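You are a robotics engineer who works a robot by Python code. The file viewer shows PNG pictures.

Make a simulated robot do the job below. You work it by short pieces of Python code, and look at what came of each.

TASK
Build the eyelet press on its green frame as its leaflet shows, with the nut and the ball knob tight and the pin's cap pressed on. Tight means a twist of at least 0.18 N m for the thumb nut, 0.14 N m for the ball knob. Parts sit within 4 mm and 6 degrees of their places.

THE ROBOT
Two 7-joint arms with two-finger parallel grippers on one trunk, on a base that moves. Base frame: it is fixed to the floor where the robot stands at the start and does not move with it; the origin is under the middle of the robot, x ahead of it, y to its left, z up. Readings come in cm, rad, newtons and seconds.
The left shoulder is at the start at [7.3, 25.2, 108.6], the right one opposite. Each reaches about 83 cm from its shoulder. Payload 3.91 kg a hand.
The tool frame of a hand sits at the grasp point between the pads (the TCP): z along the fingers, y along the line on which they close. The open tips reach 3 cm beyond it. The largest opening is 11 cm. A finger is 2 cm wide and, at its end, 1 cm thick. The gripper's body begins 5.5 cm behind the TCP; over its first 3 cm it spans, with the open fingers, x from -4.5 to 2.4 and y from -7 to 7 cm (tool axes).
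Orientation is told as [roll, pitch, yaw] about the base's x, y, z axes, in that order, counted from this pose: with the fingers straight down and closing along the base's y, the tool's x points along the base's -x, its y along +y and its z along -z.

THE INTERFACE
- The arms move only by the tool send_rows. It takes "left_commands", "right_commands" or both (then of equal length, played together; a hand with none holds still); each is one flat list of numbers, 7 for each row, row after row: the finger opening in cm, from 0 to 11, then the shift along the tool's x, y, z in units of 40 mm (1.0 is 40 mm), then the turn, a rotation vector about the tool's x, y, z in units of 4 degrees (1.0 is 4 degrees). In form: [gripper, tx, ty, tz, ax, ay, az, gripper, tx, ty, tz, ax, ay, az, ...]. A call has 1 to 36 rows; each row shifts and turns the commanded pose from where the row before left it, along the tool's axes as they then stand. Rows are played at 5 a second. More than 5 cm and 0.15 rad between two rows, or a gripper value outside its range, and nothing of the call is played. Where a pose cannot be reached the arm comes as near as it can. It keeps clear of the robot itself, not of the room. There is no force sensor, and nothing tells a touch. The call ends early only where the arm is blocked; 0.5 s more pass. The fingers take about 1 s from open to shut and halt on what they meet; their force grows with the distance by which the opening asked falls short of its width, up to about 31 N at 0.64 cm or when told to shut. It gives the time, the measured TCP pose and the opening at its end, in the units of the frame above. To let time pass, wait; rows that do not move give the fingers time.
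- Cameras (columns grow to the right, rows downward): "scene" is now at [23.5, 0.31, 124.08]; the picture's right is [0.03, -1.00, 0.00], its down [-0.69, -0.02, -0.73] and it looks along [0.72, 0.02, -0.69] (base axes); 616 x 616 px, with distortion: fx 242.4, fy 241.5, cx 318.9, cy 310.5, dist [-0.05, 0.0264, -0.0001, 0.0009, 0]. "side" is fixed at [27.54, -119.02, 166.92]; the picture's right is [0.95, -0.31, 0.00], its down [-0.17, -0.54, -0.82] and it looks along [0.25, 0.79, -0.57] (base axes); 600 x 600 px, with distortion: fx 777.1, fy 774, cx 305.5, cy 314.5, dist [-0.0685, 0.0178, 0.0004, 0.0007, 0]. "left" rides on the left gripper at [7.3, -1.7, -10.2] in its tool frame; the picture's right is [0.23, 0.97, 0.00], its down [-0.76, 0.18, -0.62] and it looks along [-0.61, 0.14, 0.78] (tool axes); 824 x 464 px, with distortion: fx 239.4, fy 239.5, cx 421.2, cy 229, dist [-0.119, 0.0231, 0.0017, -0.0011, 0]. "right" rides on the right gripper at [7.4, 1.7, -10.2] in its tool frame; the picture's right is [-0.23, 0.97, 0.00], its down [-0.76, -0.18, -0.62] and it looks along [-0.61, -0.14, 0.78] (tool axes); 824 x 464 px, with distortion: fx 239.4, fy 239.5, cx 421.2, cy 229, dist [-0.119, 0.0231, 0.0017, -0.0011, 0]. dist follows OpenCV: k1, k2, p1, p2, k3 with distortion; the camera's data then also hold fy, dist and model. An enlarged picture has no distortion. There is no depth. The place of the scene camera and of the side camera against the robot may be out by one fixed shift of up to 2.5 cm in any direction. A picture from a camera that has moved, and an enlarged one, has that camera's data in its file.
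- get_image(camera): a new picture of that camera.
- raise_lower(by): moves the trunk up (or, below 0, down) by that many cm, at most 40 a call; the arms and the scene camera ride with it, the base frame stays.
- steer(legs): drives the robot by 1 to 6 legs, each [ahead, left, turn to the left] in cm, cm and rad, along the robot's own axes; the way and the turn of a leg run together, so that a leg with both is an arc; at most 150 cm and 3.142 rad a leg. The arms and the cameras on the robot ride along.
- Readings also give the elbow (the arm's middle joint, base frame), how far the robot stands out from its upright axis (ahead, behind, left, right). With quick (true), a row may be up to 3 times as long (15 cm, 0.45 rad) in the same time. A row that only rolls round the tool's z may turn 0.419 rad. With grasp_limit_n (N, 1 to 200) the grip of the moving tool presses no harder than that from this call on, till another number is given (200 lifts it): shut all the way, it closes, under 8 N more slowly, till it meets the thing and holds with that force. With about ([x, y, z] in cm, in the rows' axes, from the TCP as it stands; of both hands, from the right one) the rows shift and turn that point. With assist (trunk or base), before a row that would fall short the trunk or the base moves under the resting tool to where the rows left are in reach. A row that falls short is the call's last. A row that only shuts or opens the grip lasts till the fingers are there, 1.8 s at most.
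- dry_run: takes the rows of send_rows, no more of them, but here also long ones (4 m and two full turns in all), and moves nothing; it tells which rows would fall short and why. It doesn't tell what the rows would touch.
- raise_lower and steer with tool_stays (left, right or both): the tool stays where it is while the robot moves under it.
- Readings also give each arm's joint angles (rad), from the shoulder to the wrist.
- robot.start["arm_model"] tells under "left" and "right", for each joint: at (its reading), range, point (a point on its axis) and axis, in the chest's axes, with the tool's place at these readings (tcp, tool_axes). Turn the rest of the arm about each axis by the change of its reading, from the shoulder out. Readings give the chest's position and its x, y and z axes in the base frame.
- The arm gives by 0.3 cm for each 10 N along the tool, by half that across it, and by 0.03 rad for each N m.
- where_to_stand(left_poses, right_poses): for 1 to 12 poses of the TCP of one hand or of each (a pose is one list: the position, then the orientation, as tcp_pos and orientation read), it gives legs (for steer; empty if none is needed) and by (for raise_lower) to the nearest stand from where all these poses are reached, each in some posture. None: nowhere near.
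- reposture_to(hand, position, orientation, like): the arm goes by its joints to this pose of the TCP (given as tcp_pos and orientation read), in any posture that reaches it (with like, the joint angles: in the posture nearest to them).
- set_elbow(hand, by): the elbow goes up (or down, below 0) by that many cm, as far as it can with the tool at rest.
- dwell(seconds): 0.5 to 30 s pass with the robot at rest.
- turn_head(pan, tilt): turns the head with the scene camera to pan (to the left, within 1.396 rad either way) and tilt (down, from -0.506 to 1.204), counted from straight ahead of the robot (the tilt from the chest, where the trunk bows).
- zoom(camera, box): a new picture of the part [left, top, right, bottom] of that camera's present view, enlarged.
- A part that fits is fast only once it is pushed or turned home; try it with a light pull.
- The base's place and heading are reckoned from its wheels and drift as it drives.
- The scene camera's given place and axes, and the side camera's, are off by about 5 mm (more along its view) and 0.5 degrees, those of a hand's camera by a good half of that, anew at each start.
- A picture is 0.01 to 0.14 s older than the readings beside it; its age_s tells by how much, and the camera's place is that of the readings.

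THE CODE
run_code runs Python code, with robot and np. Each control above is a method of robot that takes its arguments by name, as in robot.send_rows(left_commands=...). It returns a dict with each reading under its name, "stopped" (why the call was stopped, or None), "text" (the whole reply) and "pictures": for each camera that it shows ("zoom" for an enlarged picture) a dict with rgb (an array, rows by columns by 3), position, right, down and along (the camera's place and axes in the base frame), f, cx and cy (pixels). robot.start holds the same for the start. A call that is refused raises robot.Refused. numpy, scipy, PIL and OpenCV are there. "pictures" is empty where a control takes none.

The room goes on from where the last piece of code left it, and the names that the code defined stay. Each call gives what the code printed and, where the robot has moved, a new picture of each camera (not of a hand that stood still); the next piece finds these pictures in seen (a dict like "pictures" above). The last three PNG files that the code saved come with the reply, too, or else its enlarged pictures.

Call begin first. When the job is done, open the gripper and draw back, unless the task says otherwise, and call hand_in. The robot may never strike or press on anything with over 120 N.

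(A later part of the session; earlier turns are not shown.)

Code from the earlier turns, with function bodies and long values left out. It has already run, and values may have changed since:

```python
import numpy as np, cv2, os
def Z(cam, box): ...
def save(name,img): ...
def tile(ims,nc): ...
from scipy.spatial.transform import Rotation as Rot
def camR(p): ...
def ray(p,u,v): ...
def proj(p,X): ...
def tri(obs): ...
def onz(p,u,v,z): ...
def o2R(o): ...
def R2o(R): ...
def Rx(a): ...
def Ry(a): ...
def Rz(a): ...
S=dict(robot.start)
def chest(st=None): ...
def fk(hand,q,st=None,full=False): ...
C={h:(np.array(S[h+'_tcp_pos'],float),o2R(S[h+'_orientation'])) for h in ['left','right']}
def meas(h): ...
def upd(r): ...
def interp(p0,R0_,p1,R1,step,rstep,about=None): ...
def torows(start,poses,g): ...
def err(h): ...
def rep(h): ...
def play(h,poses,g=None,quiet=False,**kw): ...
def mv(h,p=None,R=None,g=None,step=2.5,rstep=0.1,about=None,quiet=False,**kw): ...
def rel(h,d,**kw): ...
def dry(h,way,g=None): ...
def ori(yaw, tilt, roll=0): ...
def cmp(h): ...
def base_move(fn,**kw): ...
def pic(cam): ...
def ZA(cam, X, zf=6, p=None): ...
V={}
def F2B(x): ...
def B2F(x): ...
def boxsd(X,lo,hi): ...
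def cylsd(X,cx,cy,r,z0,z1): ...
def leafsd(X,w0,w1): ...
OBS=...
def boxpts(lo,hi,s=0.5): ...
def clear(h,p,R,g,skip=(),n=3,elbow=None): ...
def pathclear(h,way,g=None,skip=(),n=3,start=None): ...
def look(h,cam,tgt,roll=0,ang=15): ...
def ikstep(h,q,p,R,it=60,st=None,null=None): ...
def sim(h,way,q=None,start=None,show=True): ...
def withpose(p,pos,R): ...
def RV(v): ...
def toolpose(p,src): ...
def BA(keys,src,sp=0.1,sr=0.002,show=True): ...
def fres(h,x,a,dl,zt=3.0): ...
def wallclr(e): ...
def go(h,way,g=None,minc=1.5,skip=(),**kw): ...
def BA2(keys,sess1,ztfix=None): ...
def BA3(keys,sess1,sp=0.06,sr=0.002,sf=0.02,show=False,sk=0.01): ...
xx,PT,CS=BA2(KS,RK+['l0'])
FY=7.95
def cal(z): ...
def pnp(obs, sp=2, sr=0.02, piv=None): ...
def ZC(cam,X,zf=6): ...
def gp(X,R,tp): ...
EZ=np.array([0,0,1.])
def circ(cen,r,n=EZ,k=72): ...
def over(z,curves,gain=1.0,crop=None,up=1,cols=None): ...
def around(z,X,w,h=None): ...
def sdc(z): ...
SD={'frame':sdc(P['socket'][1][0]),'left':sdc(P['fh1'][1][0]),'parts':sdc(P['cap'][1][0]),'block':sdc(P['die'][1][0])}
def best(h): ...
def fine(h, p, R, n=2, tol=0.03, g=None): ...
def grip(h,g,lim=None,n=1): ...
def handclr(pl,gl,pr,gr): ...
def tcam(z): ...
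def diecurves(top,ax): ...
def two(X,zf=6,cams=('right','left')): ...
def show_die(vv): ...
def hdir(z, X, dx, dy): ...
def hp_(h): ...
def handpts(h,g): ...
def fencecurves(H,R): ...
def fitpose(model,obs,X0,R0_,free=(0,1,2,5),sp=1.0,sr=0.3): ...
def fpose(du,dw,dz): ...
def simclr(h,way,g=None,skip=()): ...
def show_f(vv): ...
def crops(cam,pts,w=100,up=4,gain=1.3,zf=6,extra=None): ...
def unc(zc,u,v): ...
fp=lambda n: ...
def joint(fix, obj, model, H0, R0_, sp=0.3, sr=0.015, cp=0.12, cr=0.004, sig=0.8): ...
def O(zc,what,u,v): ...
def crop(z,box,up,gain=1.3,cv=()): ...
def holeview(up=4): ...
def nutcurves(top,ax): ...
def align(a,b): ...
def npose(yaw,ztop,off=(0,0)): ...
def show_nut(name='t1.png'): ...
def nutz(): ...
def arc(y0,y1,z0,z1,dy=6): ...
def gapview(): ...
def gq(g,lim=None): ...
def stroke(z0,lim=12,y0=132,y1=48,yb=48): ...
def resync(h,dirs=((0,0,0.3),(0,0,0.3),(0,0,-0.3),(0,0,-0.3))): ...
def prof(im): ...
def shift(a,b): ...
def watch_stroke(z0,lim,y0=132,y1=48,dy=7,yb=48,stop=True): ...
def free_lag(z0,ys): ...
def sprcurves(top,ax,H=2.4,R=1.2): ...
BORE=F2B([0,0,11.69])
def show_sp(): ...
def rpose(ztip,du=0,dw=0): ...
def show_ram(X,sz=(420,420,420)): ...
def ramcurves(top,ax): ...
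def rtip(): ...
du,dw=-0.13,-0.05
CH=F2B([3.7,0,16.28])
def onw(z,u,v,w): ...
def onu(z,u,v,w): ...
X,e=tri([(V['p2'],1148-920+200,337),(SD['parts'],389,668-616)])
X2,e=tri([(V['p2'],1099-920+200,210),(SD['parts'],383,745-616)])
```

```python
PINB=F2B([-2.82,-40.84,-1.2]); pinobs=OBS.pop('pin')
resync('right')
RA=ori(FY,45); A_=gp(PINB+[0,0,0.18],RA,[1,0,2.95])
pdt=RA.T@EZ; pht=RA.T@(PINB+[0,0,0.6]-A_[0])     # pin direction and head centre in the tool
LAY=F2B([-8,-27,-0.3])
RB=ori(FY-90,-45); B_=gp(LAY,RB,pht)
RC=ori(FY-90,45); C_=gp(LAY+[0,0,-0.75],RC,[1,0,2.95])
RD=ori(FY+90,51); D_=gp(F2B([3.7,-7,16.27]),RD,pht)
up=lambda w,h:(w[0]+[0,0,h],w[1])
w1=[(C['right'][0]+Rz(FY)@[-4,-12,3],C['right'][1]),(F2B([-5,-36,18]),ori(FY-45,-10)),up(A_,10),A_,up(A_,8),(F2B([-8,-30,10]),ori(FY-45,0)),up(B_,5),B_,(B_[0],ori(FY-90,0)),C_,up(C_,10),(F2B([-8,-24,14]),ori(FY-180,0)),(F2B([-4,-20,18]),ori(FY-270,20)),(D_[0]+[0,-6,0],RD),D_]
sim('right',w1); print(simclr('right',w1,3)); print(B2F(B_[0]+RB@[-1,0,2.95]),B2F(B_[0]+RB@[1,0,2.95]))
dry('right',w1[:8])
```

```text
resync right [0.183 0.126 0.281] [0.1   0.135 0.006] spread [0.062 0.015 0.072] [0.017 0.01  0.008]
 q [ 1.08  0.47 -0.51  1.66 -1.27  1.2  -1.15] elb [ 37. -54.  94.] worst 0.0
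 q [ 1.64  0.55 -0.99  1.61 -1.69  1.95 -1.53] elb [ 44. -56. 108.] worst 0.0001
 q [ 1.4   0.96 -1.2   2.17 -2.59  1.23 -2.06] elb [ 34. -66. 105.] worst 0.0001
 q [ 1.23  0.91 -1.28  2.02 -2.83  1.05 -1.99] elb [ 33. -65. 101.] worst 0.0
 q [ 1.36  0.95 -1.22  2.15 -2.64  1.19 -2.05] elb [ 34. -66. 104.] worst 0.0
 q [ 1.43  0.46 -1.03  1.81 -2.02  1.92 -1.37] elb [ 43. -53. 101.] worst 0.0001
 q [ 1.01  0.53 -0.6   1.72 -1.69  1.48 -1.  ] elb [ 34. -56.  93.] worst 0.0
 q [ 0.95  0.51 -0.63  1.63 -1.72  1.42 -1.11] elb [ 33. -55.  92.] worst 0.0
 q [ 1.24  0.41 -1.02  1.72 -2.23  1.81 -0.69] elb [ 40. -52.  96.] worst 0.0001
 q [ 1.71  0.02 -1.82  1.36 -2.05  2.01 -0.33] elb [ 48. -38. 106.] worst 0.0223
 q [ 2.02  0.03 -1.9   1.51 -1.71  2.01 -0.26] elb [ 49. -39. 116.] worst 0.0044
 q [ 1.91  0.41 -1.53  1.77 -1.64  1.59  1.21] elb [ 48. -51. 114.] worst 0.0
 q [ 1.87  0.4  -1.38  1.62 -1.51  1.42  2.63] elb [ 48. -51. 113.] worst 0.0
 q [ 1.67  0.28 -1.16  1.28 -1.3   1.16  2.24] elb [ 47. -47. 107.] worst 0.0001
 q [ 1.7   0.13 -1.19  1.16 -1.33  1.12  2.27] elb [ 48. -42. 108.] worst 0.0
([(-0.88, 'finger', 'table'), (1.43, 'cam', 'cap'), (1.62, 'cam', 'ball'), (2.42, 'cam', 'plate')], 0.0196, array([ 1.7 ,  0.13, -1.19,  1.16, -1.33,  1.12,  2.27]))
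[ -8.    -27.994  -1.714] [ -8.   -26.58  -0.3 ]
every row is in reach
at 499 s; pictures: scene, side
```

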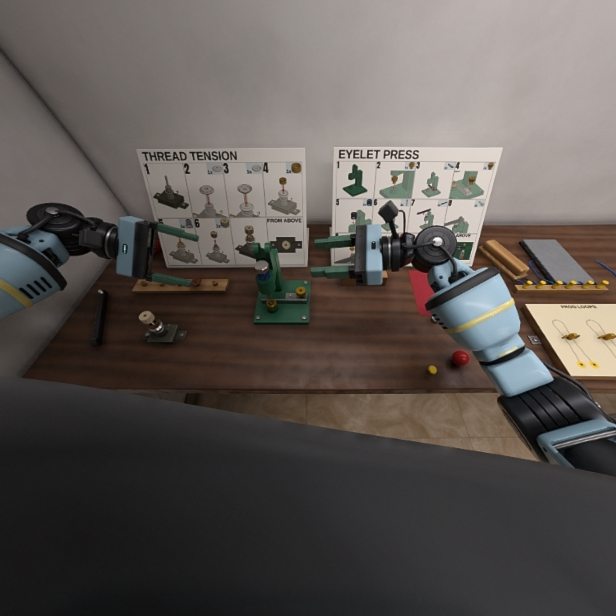

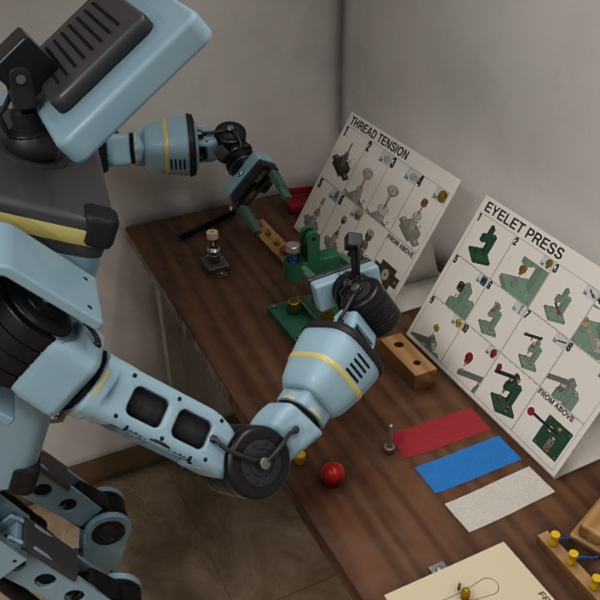

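```python
RA=ori(FY-5,45); fw=Rz(FY-5)[:,0]
A_=gp(PINB+[0,0,2.45]+0.5*fw,RA,[-1,0,2.95])
pdt=RA.T@EZ; pht=RA.T@(PINB+[0,0,0.6]-A_[0])
print(B2F(A_[0]+RA@[1,0,2.95]))
for ps in [-50,-65]:
    LAY=F2B([-8,-26,-0.3+0.05])
    RB=ori(FY+ps,-45-6.5); B_=gp(LAY,RB,pht)
    RC=ori(FY+ps,42); C_=gp(LAY+[0,0,-0.75],RC,[1,0,2.95])
    w1=[(C['right'][0]+Rz(FY)@[-4,-12,3],C['right'][1]),(F2B([-5,-36,18]),ori(FY-45,-10)),up(A_,10),A_,up(A_,8),(F2B([-8,-28,10]),ori(FY-40,0)),up(B_,5),B_,up(B_,4),(up(C_,4)[0],ori(FY+ps,0)),up(C_,3),C_,up(C_,10),(F2B([-8,-24,14]),ori(FY-170,0)),(F2B([-4,-20,18]),ori(FY-270,20)),(D_[0]+[0,-6,0],RD),D_]
    sim('right',w1); print(simclr('right',w1[:12],3)); print(B2F(B_[0]+RB@[-1,0,2.95]))
```

```text
[ -3.731 -40.76   -0.164]
 q [ 1.08  0.47 -0.51  1.66 -1.27  1.2  -1.15] elb [ 37. -54.  94.] worst 0.0
 q [ 1.64  0.55 -0.99  1.61 -1.69  1.95 -1.53] elb [ 44. -56. 108.] worst 0.0001
 q [ 1.43  0.94 -1.22  2.21 -2.62  1.34 -1.95] elb [ 35. -66. 106.] worst 0.0001
 q [ 1.26  0.9  -1.32  2.07 -2.86  1.16 -1.88] elb [ 33. -65. 102.] worst 0.0
 q [ 1.39  0.94 -1.24  2.19 -2.67  1.3  -1.94] elb [ 35. -66. 105.] worst 0.0
 q [ 1.46  0.42 -1.07  1.8  -2.01  1.91 -1.41] elb [ 44. -52. 101.] worst 0.0001
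 q [ 1.34  0.31 -0.8   1.11 -1.46  1.91 -1.69] elb [ 43. -49.  98.] worst 0.0001
 q [ 1.31  0.28 -0.84  0.99 -1.52  1.86 -1.82] elb [ 43. -48.  97.] worst 0.0
 q [ 1.33  0.3  -0.81  1.09 -1.47  1.9  -1.72] elb [ 43. -49.  98.] worst 0.0001
 q [ 1.4   0.36 -1.14  1.77 -2.09  1.84 -1.2 ] elb [ 43. -50. 100.] worst 0.0
 q [ 1.58  0.22 -1.64  1.84 -2.55  2.01 -0.9 ] elb [ 46. -45. 103.] worst 0.0226
 q [ 1.55  0.22 -1.68  1.79 -2.59  1.98 -0.88] elb [ 46. -45. 102.] worst 0.0
 q [ 1.86  0.22 -1.72  1.93 -2.24  2.01 -0.77] elb [ 49. -45. 112.] worst 0.0099
 q [ 1.65  0.36 -1.2   1.77 -1.85  1.86  0.99] elb [ 47. -50. 106.] worst 0.0025
 q [ 1.54  0.26 -0.91  1.62 -1.84  1.78  2.59] elb [ 46. -47. 104.] worst 0.0
 q [ 1.44  0.12 -0.72  1.28 -1.69  1.46  2.27] elb [ 46. -43. 101.] worst 0.0001
 q [ 1.48 -0.01 -0.76  1.16 -1.74  1.4   2.28] elb [ 46. -38. 102.] worst 0.0
([(0.16, 'finger', 'table'), (2.0, 'cam', 'cap'), (2.45, 'body', 'ball'), (3.27, 'cam', 'table')], 0.0201, array([ 1.55,  0.22, -1.69,  1.79, -2.58,  1.97, -0.88]))
[ -6.855 -27.365  -0.956]
 q [ 1.08  0.47 -0.51  1.66 -1.27  1.2  -1.15] elb [ 37. -54.  94.] worst 0.0
 q [ 1.64  0.55 -0.99  1.61 -1.69  1.95 -1.53] elb [ 44. -56. 108.] worst 0.0001
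 q [ 1.43  0.94 -1.22  2.21 -2.62  1.34 -1.95] elb [ 35. -66. 106.] worst 0.0001
 q [ 1.26  0.9  -1.32  2.07 -2.86  1.16 -1.88] elb [ 33. -65. 102.] worst 0.0
 q [ 1.39  0.94 -1.24  2.19 -2.67  1.3  -1.94] elb [ 35. -66. 105.] worst 0.0
 q [ 1.46  0.42 -1.07  1.8  -2.01  1.91 -1.41] elb [ 44. -52. 101.] worst 0.0001
 q [ 1.21  0.41 -0.7   1.34 -1.47  1.75 -1.45] elb [ 40. -52.  96.] worst 0.0
 q [ 1.17  0.39 -0.73  1.23 -1.51  1.7  -1.57] elb [ 39. -51.  95.] worst 0.0
 q [ 1.2   0.41 -0.71  1.32 -1.48  1.74 -1.48] elb [ 40. -52.  96.] worst 0.0
 q [ 1.39  0.35 -1.12  1.75 -2.11  1.86 -0.96] elb [ 43. -50.  99.] worst 0.0
 q [ 1.71  0.13 -1.75  1.69 -2.27  2.01 -0.6 ] elb [ 48. -42. 107.] worst 0.0145
 q [ 1.67  0.12 -1.79  1.64 -2.31  1.97 -0.6 ] elb [ 48. -42. 105.] worst 0.0
 q [ 1.94  0.13 -1.79  1.78 -2.03  2.01 -0.54] elb [ 49. -42. 114.] worst 0.0033
 q [ 1.71  0.38 -1.28  1.77 -1.8   1.79  1.01] elb [ 47. -50. 108.] worst 0.0006
 q [ 1.62  0.31 -1.03  1.62 -1.75  1.69  2.61] elb [ 47. -48. 106.] worst 0.0
 q [ 1.49  0.17 -0.83  1.28 -1.59  1.38  2.27] elb [ 46. -44. 102.] worst 0.0001
 q [ 1.53  0.03 -0.87  1.16 -1.63  1.33  2.28] elb [ 47. -40. 103.] worst 0.0
([(0.16, 'finger', 'table'), (2.0, 'cam', 'cap'), (2.45, 'body', 'ball'), (3.27, 'cam', 'table')], 0.0123, array([ 1.68,  0.12, -1.79,  1.64, -2.31,  1.97, -0.59]))
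[ -7.247 -27.615  -0.956]
at 499 s; pictures: none, as the robot has not moved
```

```python
go('right',[(C['right'][0]+Rz(FY)@[-4,-12,3],C['right'][1])])
r=upd(robot.set_elbow(hand='right',by=14)); rep('right')
grip('right',2.6)
go('right',[(F2B([-5,-36,18]),ori(FY-45,5)),up(A_,10),(A_[0]-3.0*fw+[0,0,3],RA)])
V['q1']=ZC('right',PINB+[0,0,3],6); V['q2']=ZC('side',PINB+[0,0,3],6)
def pincurves(b,ax): return [circ(b,0.9,ax),circ(b+1.2*ax,0.9,ax),circ(b+5.65*ax,0.38,ax),np.array([b,b+5.82*ax])]
save('t1.png',tile([over(V['q1'],pincurves(PINB,EZ),1.2,[200,0,660,460],1.3),over(V['q2'],pincurves(PINB,EZ),1.2,around(V['q2'],PINB+[0,0,3],300),2)],2))
```

```text
clear [(6.62, 'fore', 'ball'), (8.7, 'fore', 'table'), (9.25, 'fore', 'cap')]
right tcp [ 62.   -22.73 101.13] err [-0.149 -0.167 -0.102] rot [-0.053  0.    -0.016] grip 6.01 q [1.086, 0.475, -0.517, 1.665, -1.262, 1.189, -1.152] elb [36.83, -54.65, 93.96]
right tcp [ 62.03 -22.73 101.16] err [-0.119 -0.167 -0.072] rot [ 0.038 -0.02  -0.064] grip 6.01 q [1.623, 0.792, -1.389, 1.663, -0.497, 0.738, -1.599] elb [40.02, -62.39, 107.6]
grip right 2.82 err [-0.129 -0.177 -0.102] [ 0.01   0.014 -0.069]
clear [(3.81, 'finger', 'ball'), (4.0, 'finger', 'table'), (5.02, 'body', 'ball')]
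right tcp [ 59.15 -38.2   86.66] err [-0.246 -0.17  -0.349] rot [-0.042  0.021  0.333] grip 2.62 q [2.032, 0.895, -2.178, 2.232, -2.824, 1.103, -1.367] elb [38.85, -65.37, 114.88]
at 510 s; pictures: scene, right, side, t1.png
```

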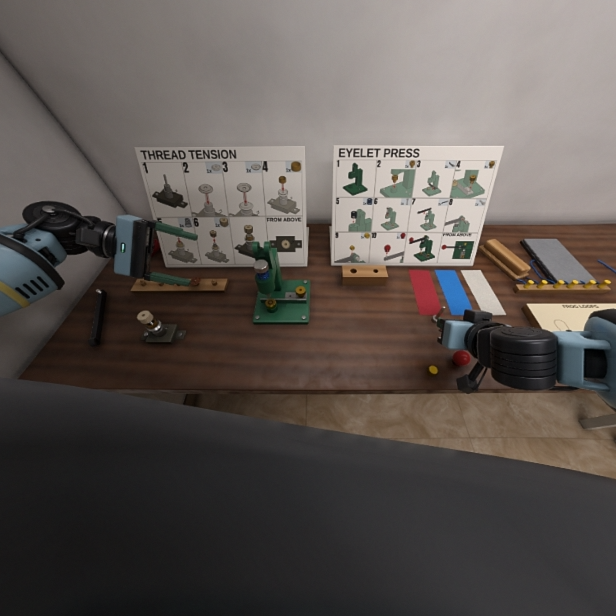

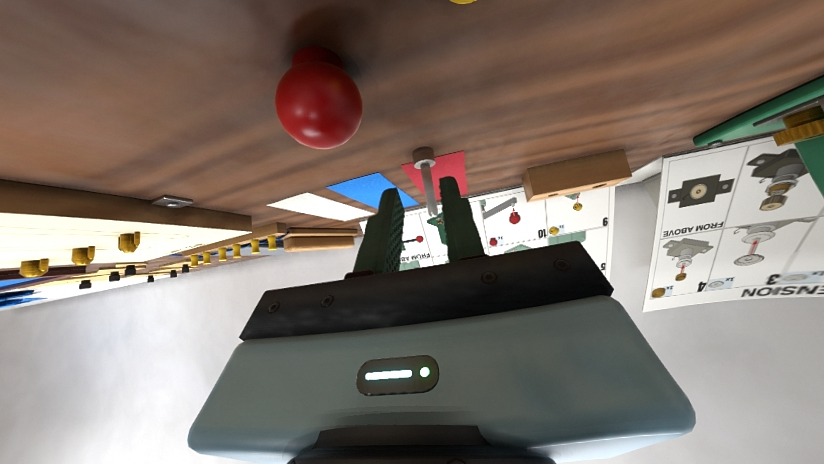

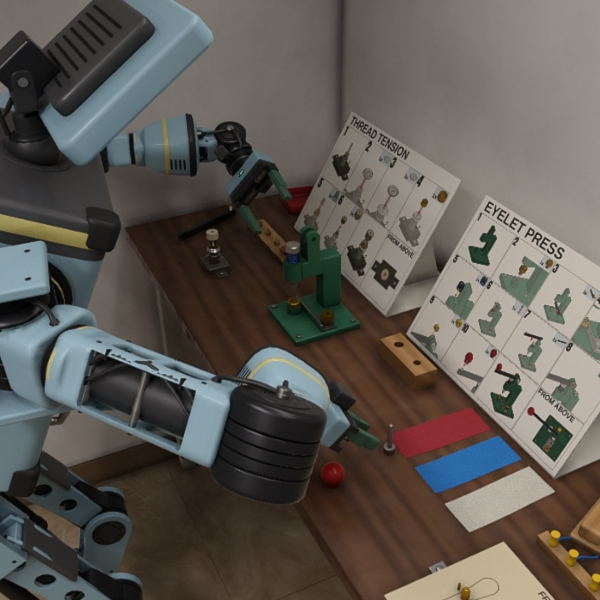

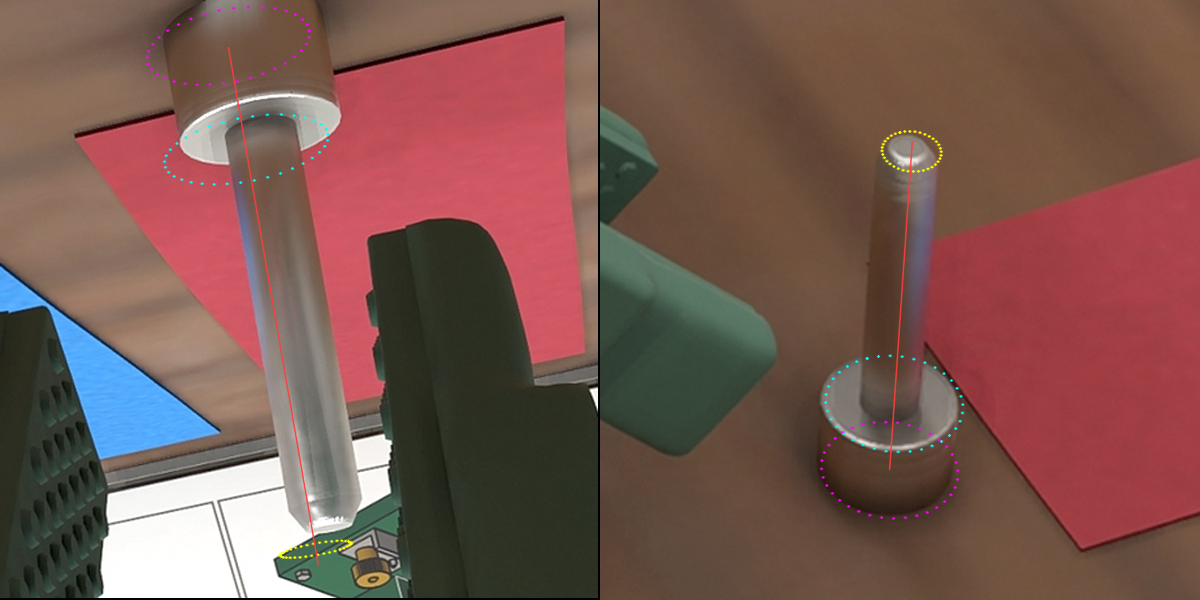

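```python
z=ZC('right',PINB+[0,0,3],3); s=ZC('side',PINB+[0,0,3],6); sc=ZC('scene',PINB+[0,0,3],6)
save('a.png',tile([over(z,pincurves(PINB,EZ),1.3),over(s,pincurves(PINB,EZ),1.3),over(sc,pincurves(PINB,EZ),1.3)],2))
save('b.png',pic('right')['rgb'])
save('c.png',pic('scene')['rgb'])
```

```text
at 510 s; pictures: a.png, b.png, c.png
```

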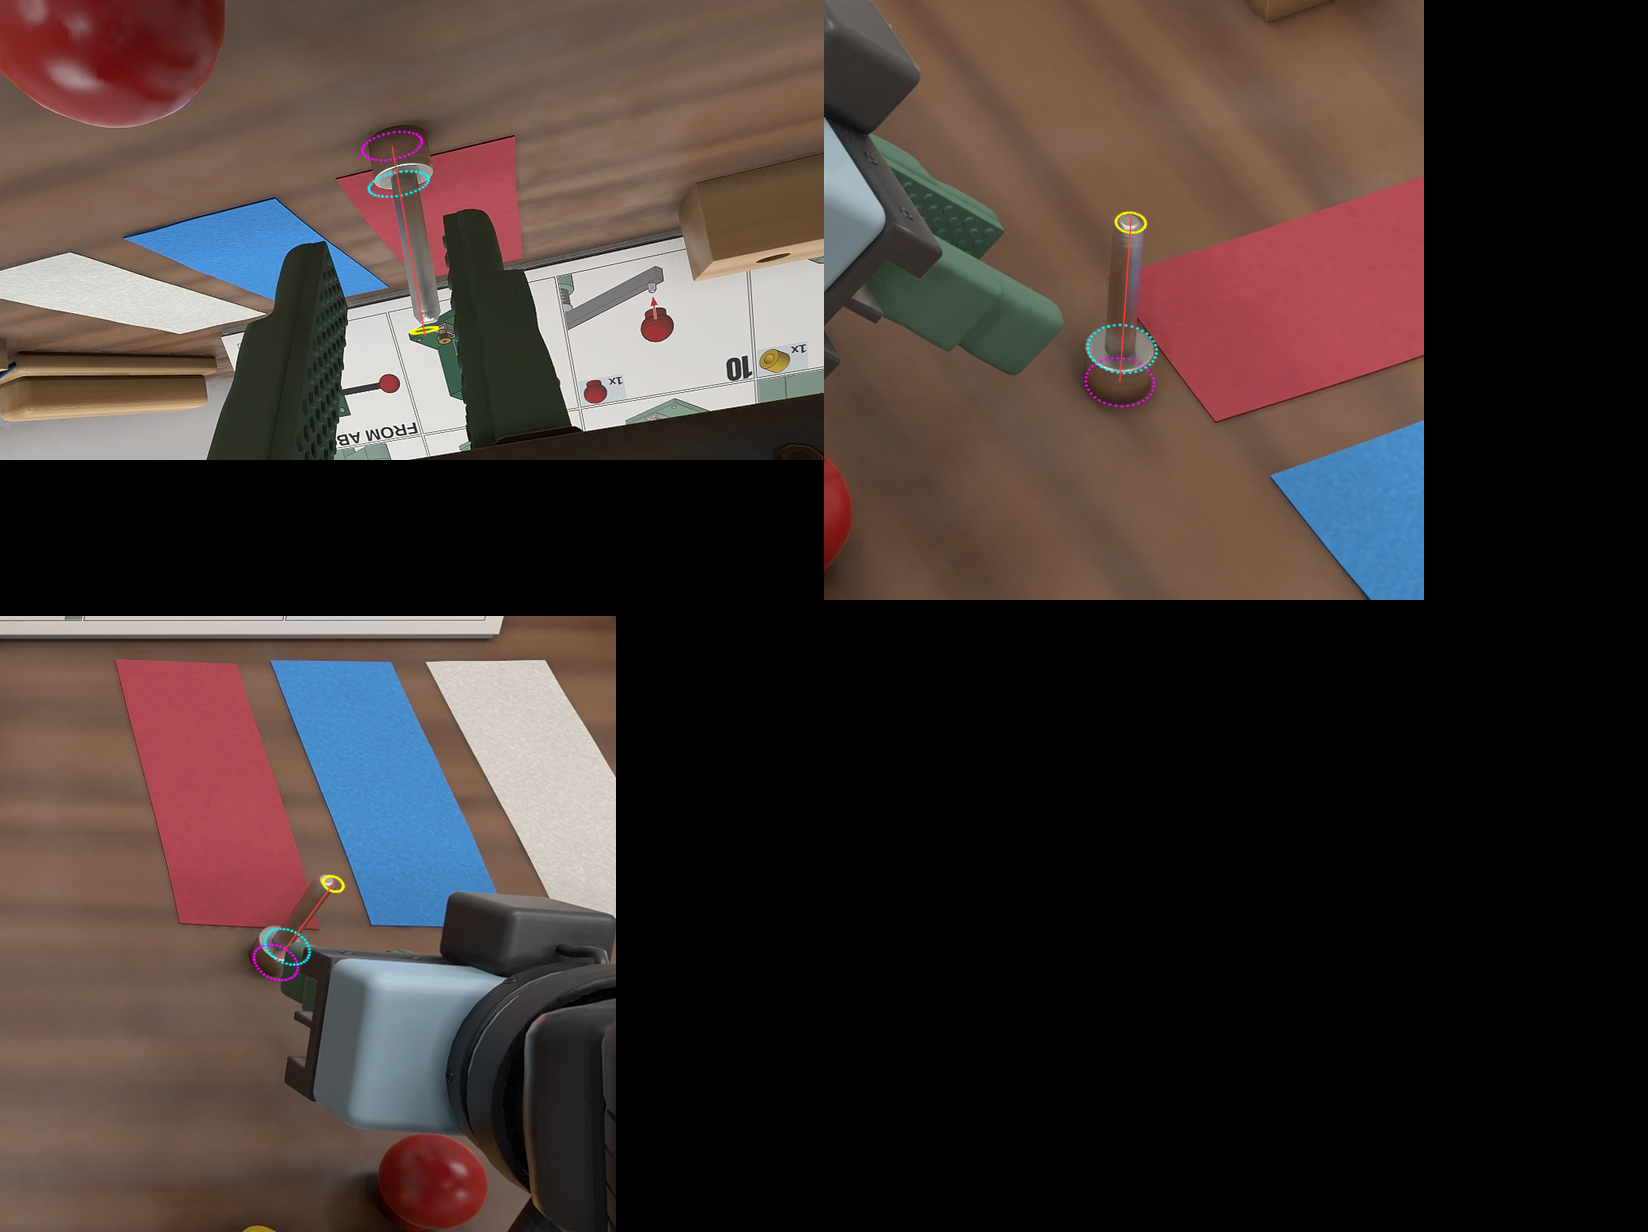

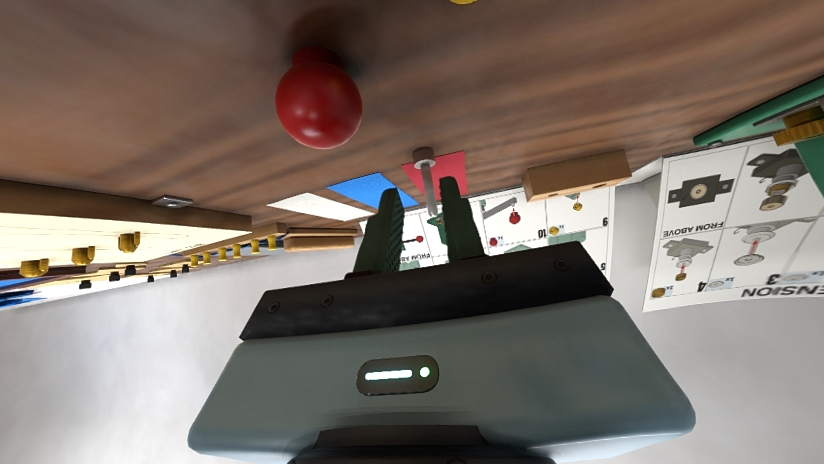

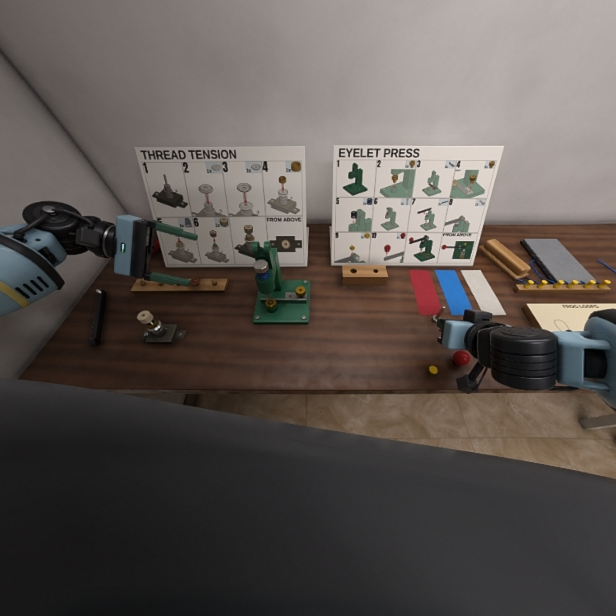

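```python
z=Z('scene',[325,195,425,270]); save('a.png',cv2.resize(z['rgb'],None,fx=2,fy=2,interpolation=cv2.INTER_CUBIC))
z=Z('scene',[400,190,500,270]); save('b.png',cv2.resize(z['rgb'],None,fx=2,fy=2,interpolation=cv2.INTER_CUBIC))
save('c.png',pic('side')['rgb'])
```

```text
at 510 s; pictures: a.png, b.png, c.png
```

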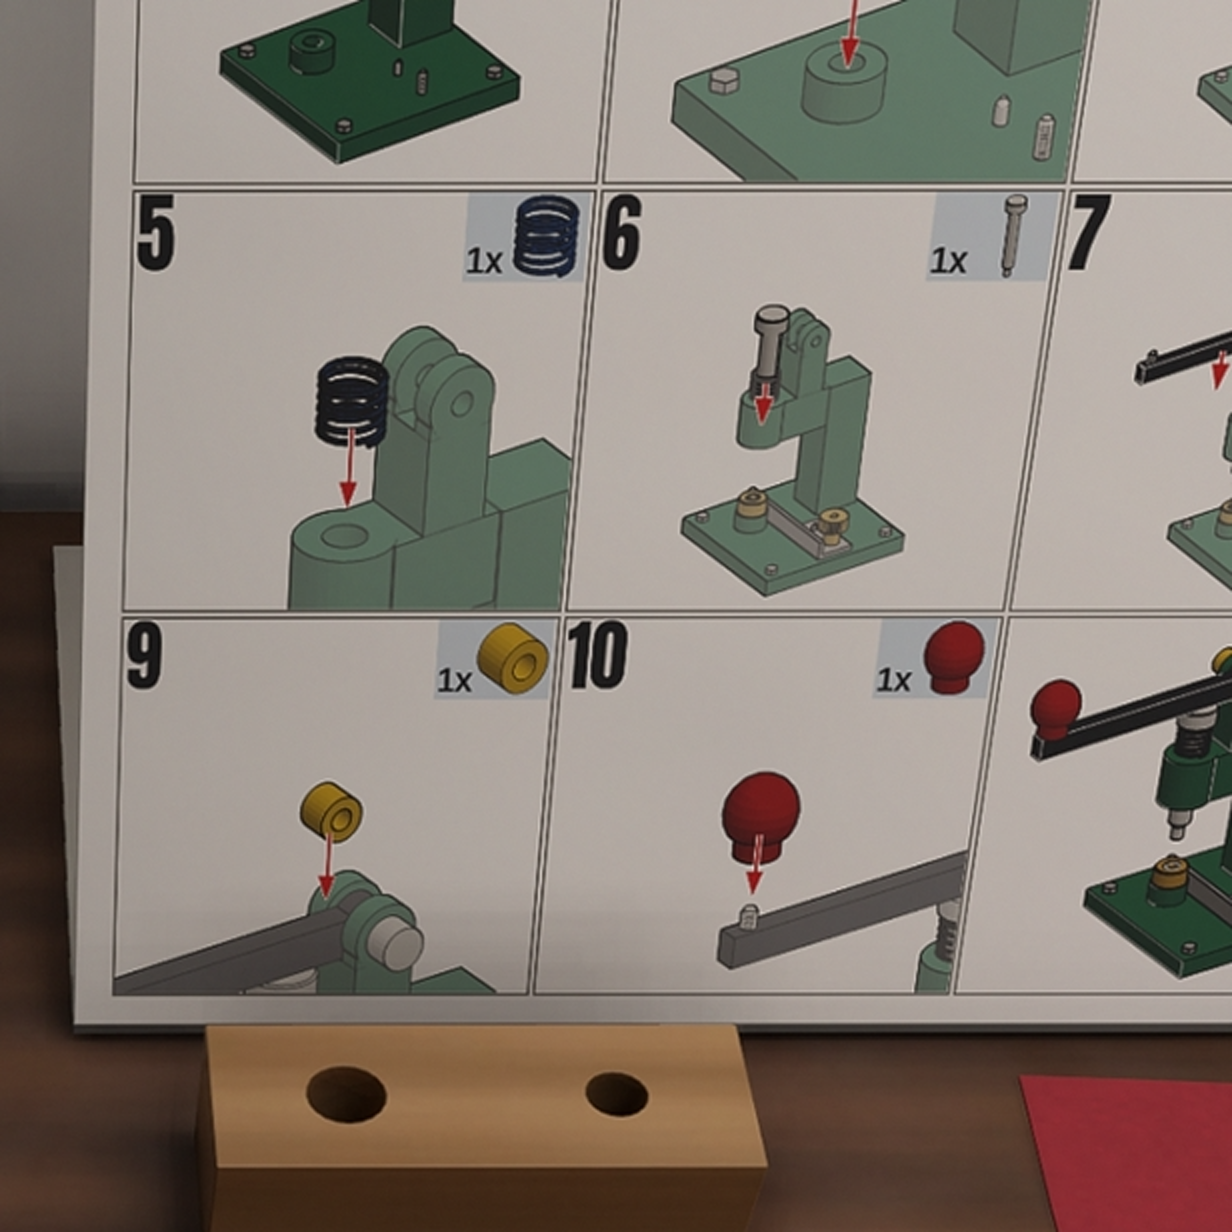

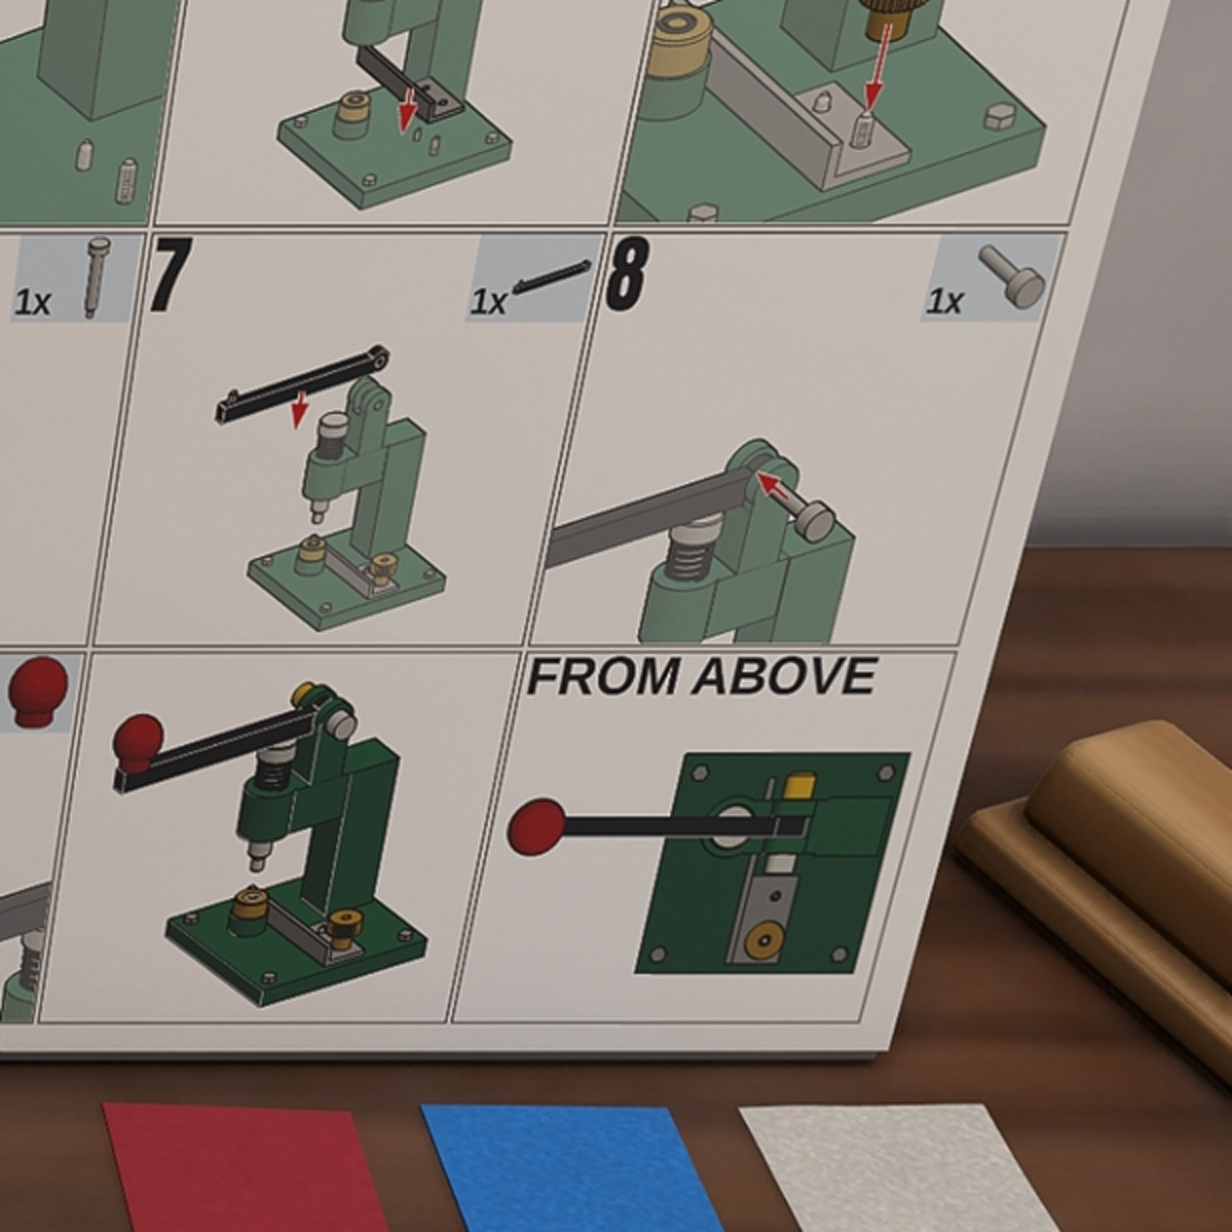

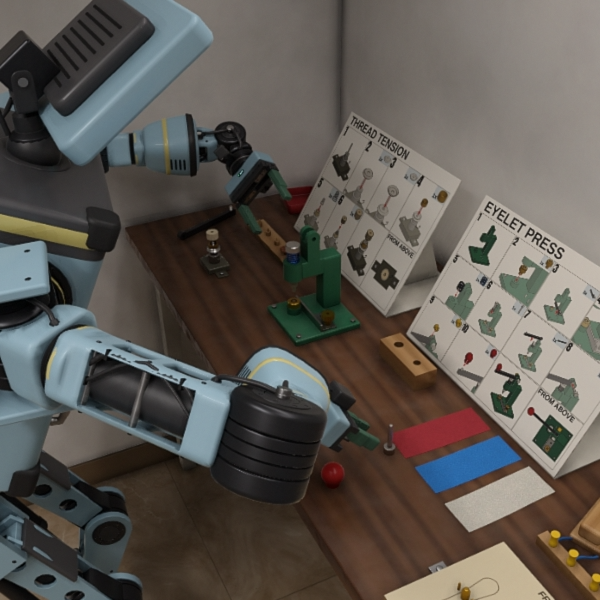

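```python
def servo(h,p,R,n=3,tol=0.04,g=None,**kw):
    # bring the measured pose onto (p,R)
    for i in range(n):
        pm,Rm=best(h); e=np.array(p)-pm; a=Rot.from_matrix(R@Rm.T).as_rotvec()
        if np.linalg.norm(e)<tol and np.linalg.norm(a)<0.004: break
        mv(h,C[h][0]+e,RV(a)@C[h][1],g=g,quiet=True,**kw)
    pm,Rm=best(h); print('servo',h,'left over',np.array(p)-pm,np.degrees(Rot.from_matrix(R@Rm.T).as_rotvec()))
z=ZC('right',PINB+[0,0,3],6); V['q2']=z
save('a.png',over(z,pincurves(PINB,EZ),1.3,up=2))
print(best('right')[0],C['right'][0],z['rgb'].shape)
```

```text
[ 59.204 -38.202  86.746] [ 59.396 -38.03   87.009] (460, 824, 3)
at 510 s; pictures: a.png
```

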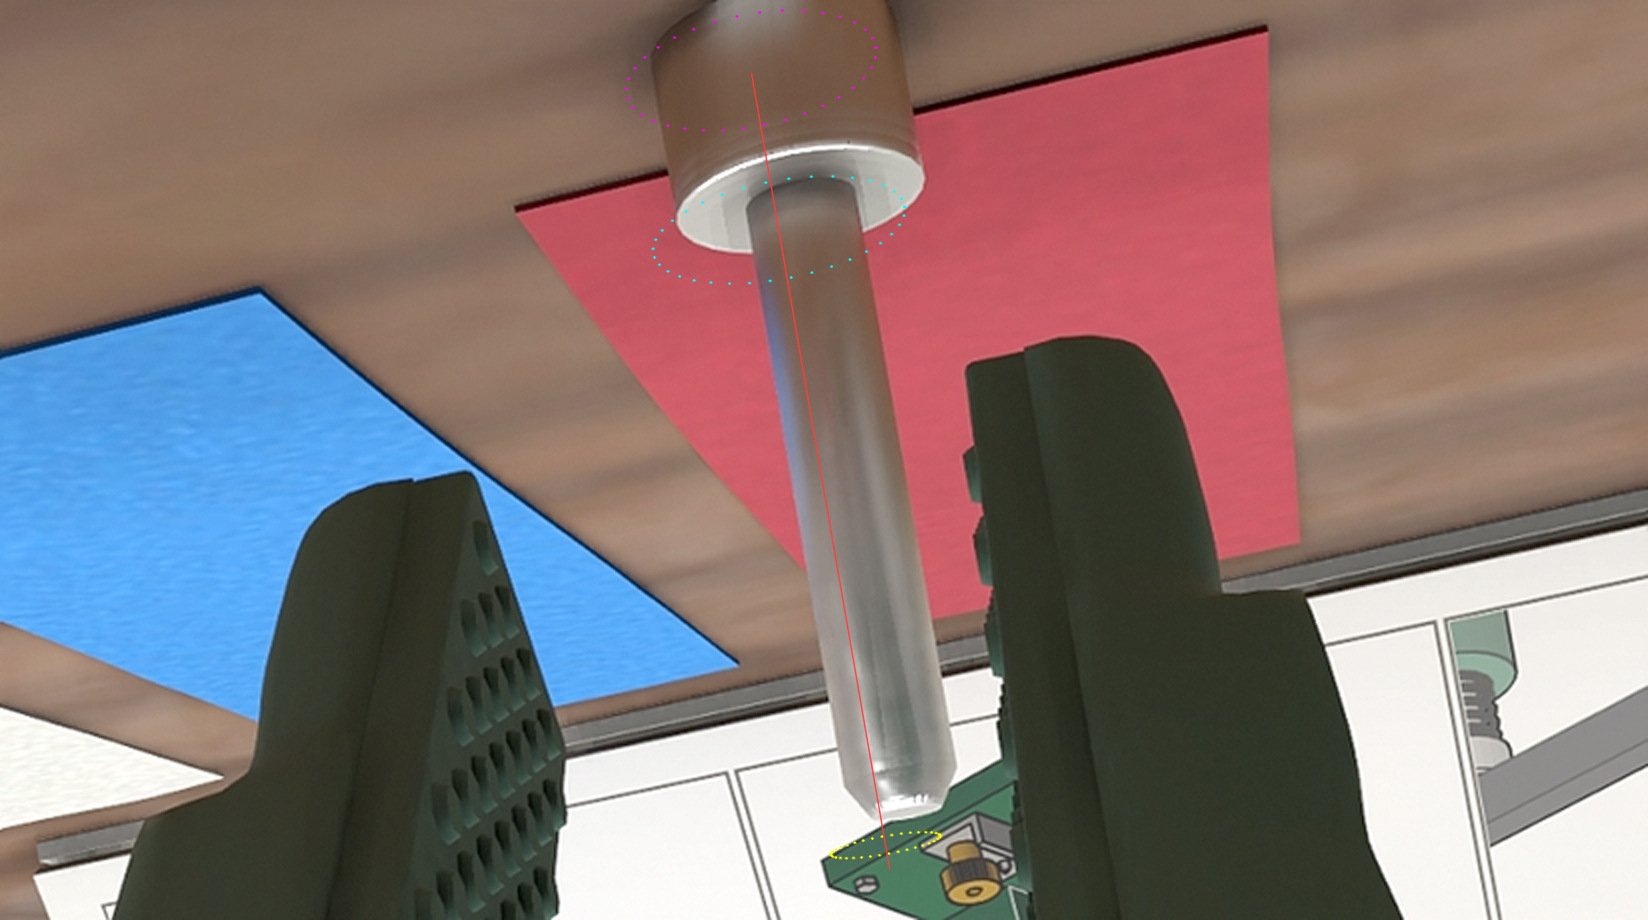

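```python
fw=Rz(FY-5)@np.array([1.,0,0])
e0=best('right')[0]-C['right'][0]
tgt=A_[0]-1.6*fw+[0,0.2,0.4]
go('right',[(tgt-e0,C['right'][1])],minc=0.8)
servo('right',tgt,A_[1])
z=ZC('right',PINB+[0,0,3],4); V['q3']=z
save('a.png',over(z,pincurves(PINB,EZ),1.3,up=2))
s=ZC('side',PINB+[0,0,3],6); save('b.png',over(s,pincurves(PINB,EZ),1.3,up=2))
```

```text
clear [(1.66, 'finger', 'table'), (2.68, 'body', 'ball'), (3.11, 'cam', 'cap')]
right tcp [ 60.85 -37.66  84.38] err [-0.136 -0.074 -0.291] rot [0.074 0.141 0.225] grip 2.62 q [1.974, 0.841, -2.169, 2.133, -2.85, 1.063, -1.349] elb [40.02, -64.12, 113.91]
servo right left over [ 0.024 -0.086  0.066] [-0.002 -0.078 -0.167]
at 514 s; pictures: scene, right, side, a.png, b.png
```

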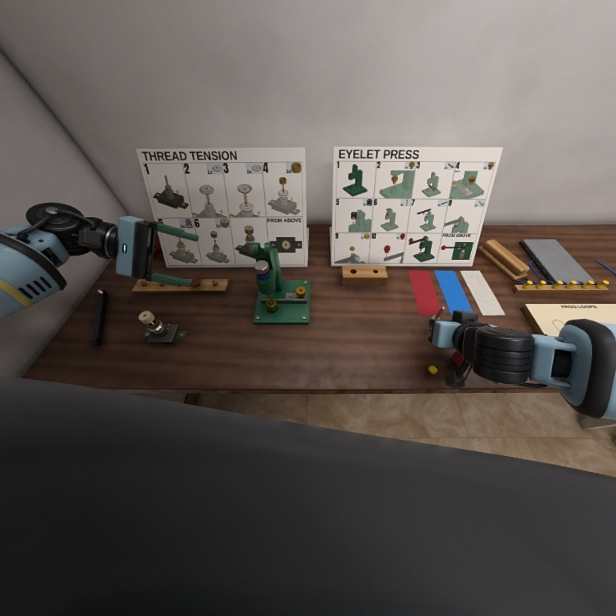

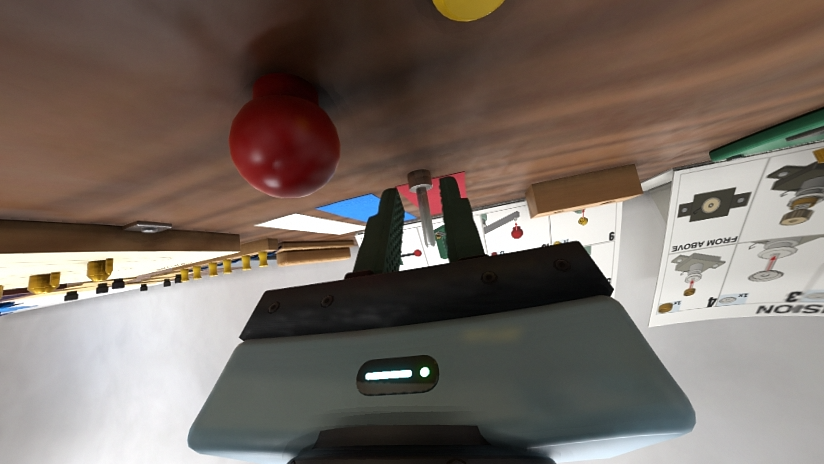

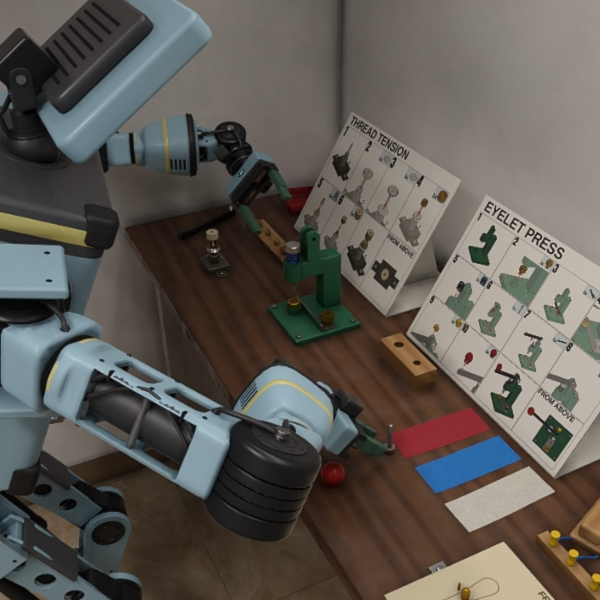

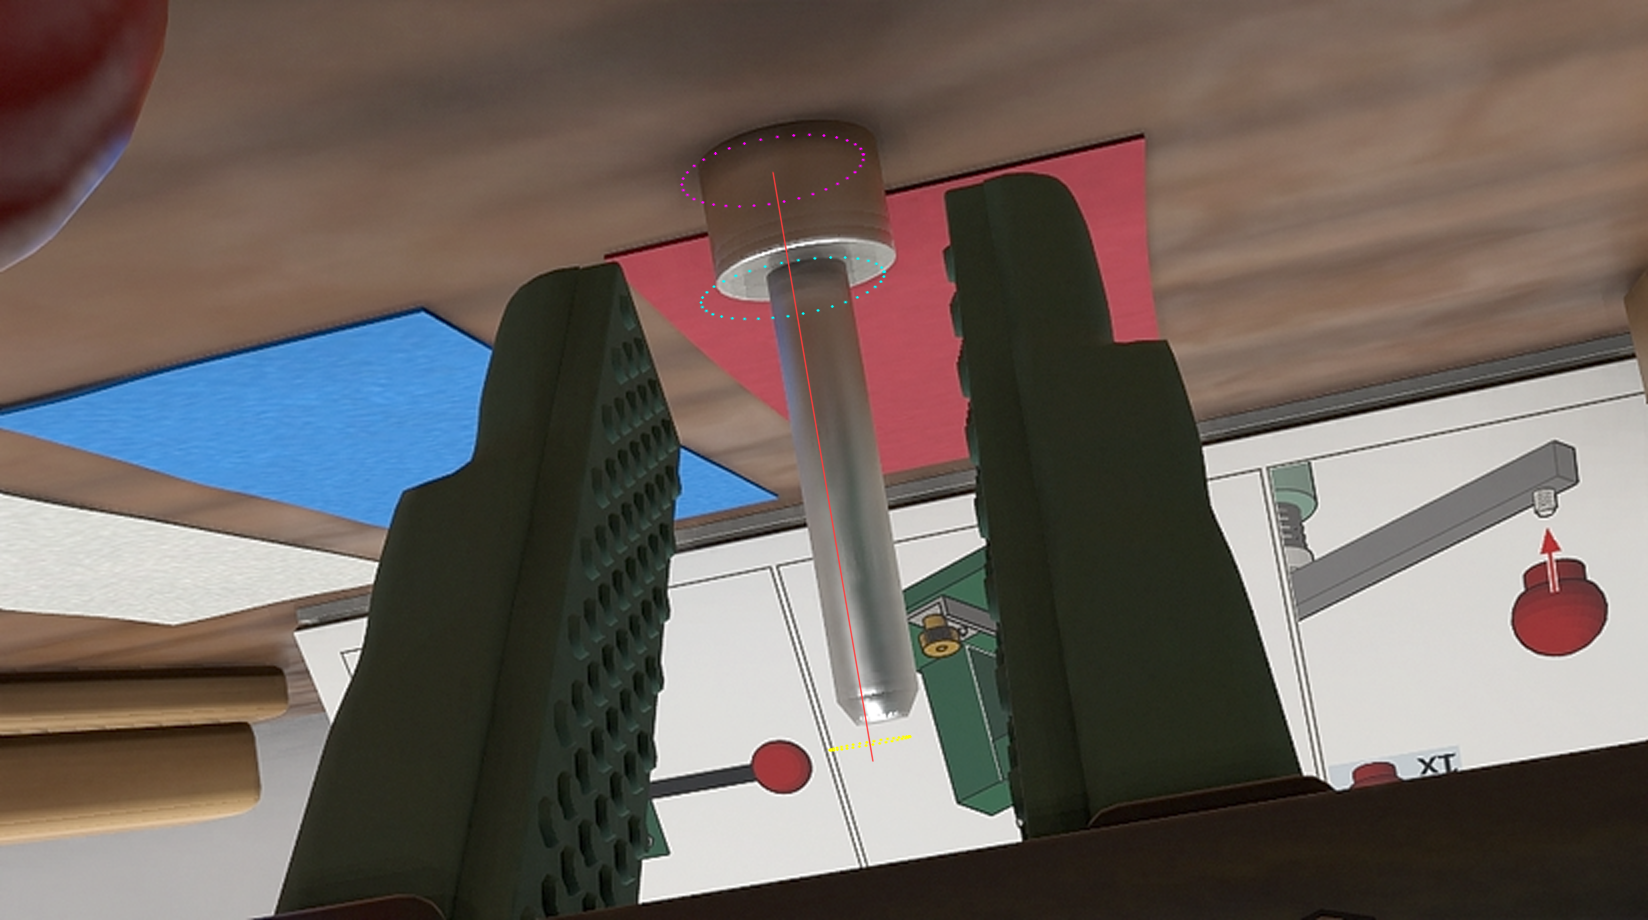

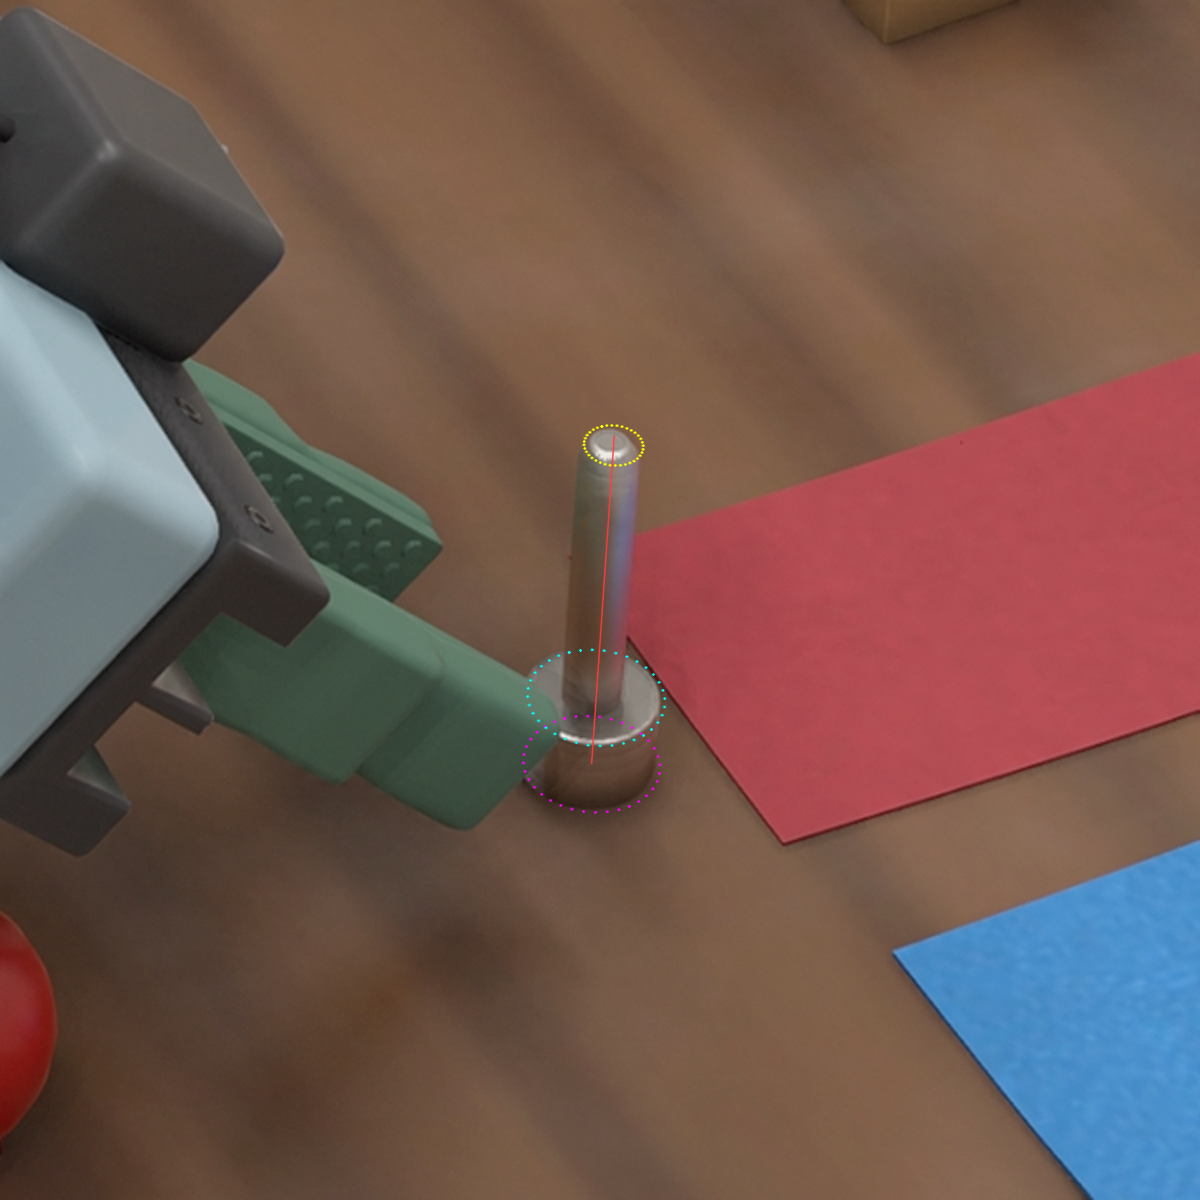

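```python
a2,a3=V['q2'],V['q3']
hf=lambda u,v:((u+0.5)/2-0.5,(v+0.5)/2-0.5)
X1,r1=tri([(a2,*hf(908,807)),(a3,*hf(883,716))]); X2,r2=tri([(a2,*hf(800,198)),(a3,*hf(805,269))])
print(X1-PINB,r1,X2-PINB,r2)
X1,r1=tri([(a2,*hf(908,807)),(a3,*hf(883,716)),(s,*hf(609,440))]); X2,r2=tri([(a2,*hf(800,198)),(a3,*hf(805,269)),(s,*hf(592,697))])
print(X1-PINB,r1,X2-PINB,r2)
def padcurves(h,pose=None,g=None):
    p,R=pose or best(h); g=S[h+'_grip_width'] if g is None else g
    return [np.array([[x,sg*g/2,zz] for x,zz in [(-1,-1),(-1,2.95),(1,2.95),(1,-1)]])@R.T+p for sg in (1,-1)]
save('b.png',over(s,padcurves('right'),1.3,up=2))
save('a.png',over(a3,padcurves('right'),1.3,up=2))
```

```text
[-0.093  0.188  5.432] [0.014 0.014] [-0.462  0.191  1.173] [0.01 0.01]
[0.052 0.206 5.443] [0.032 0.046 0.073] [0.029 0.176 1.006] [0.031 0.027 0.02 ]
at 514 s; pictures: b.png, a.png
```

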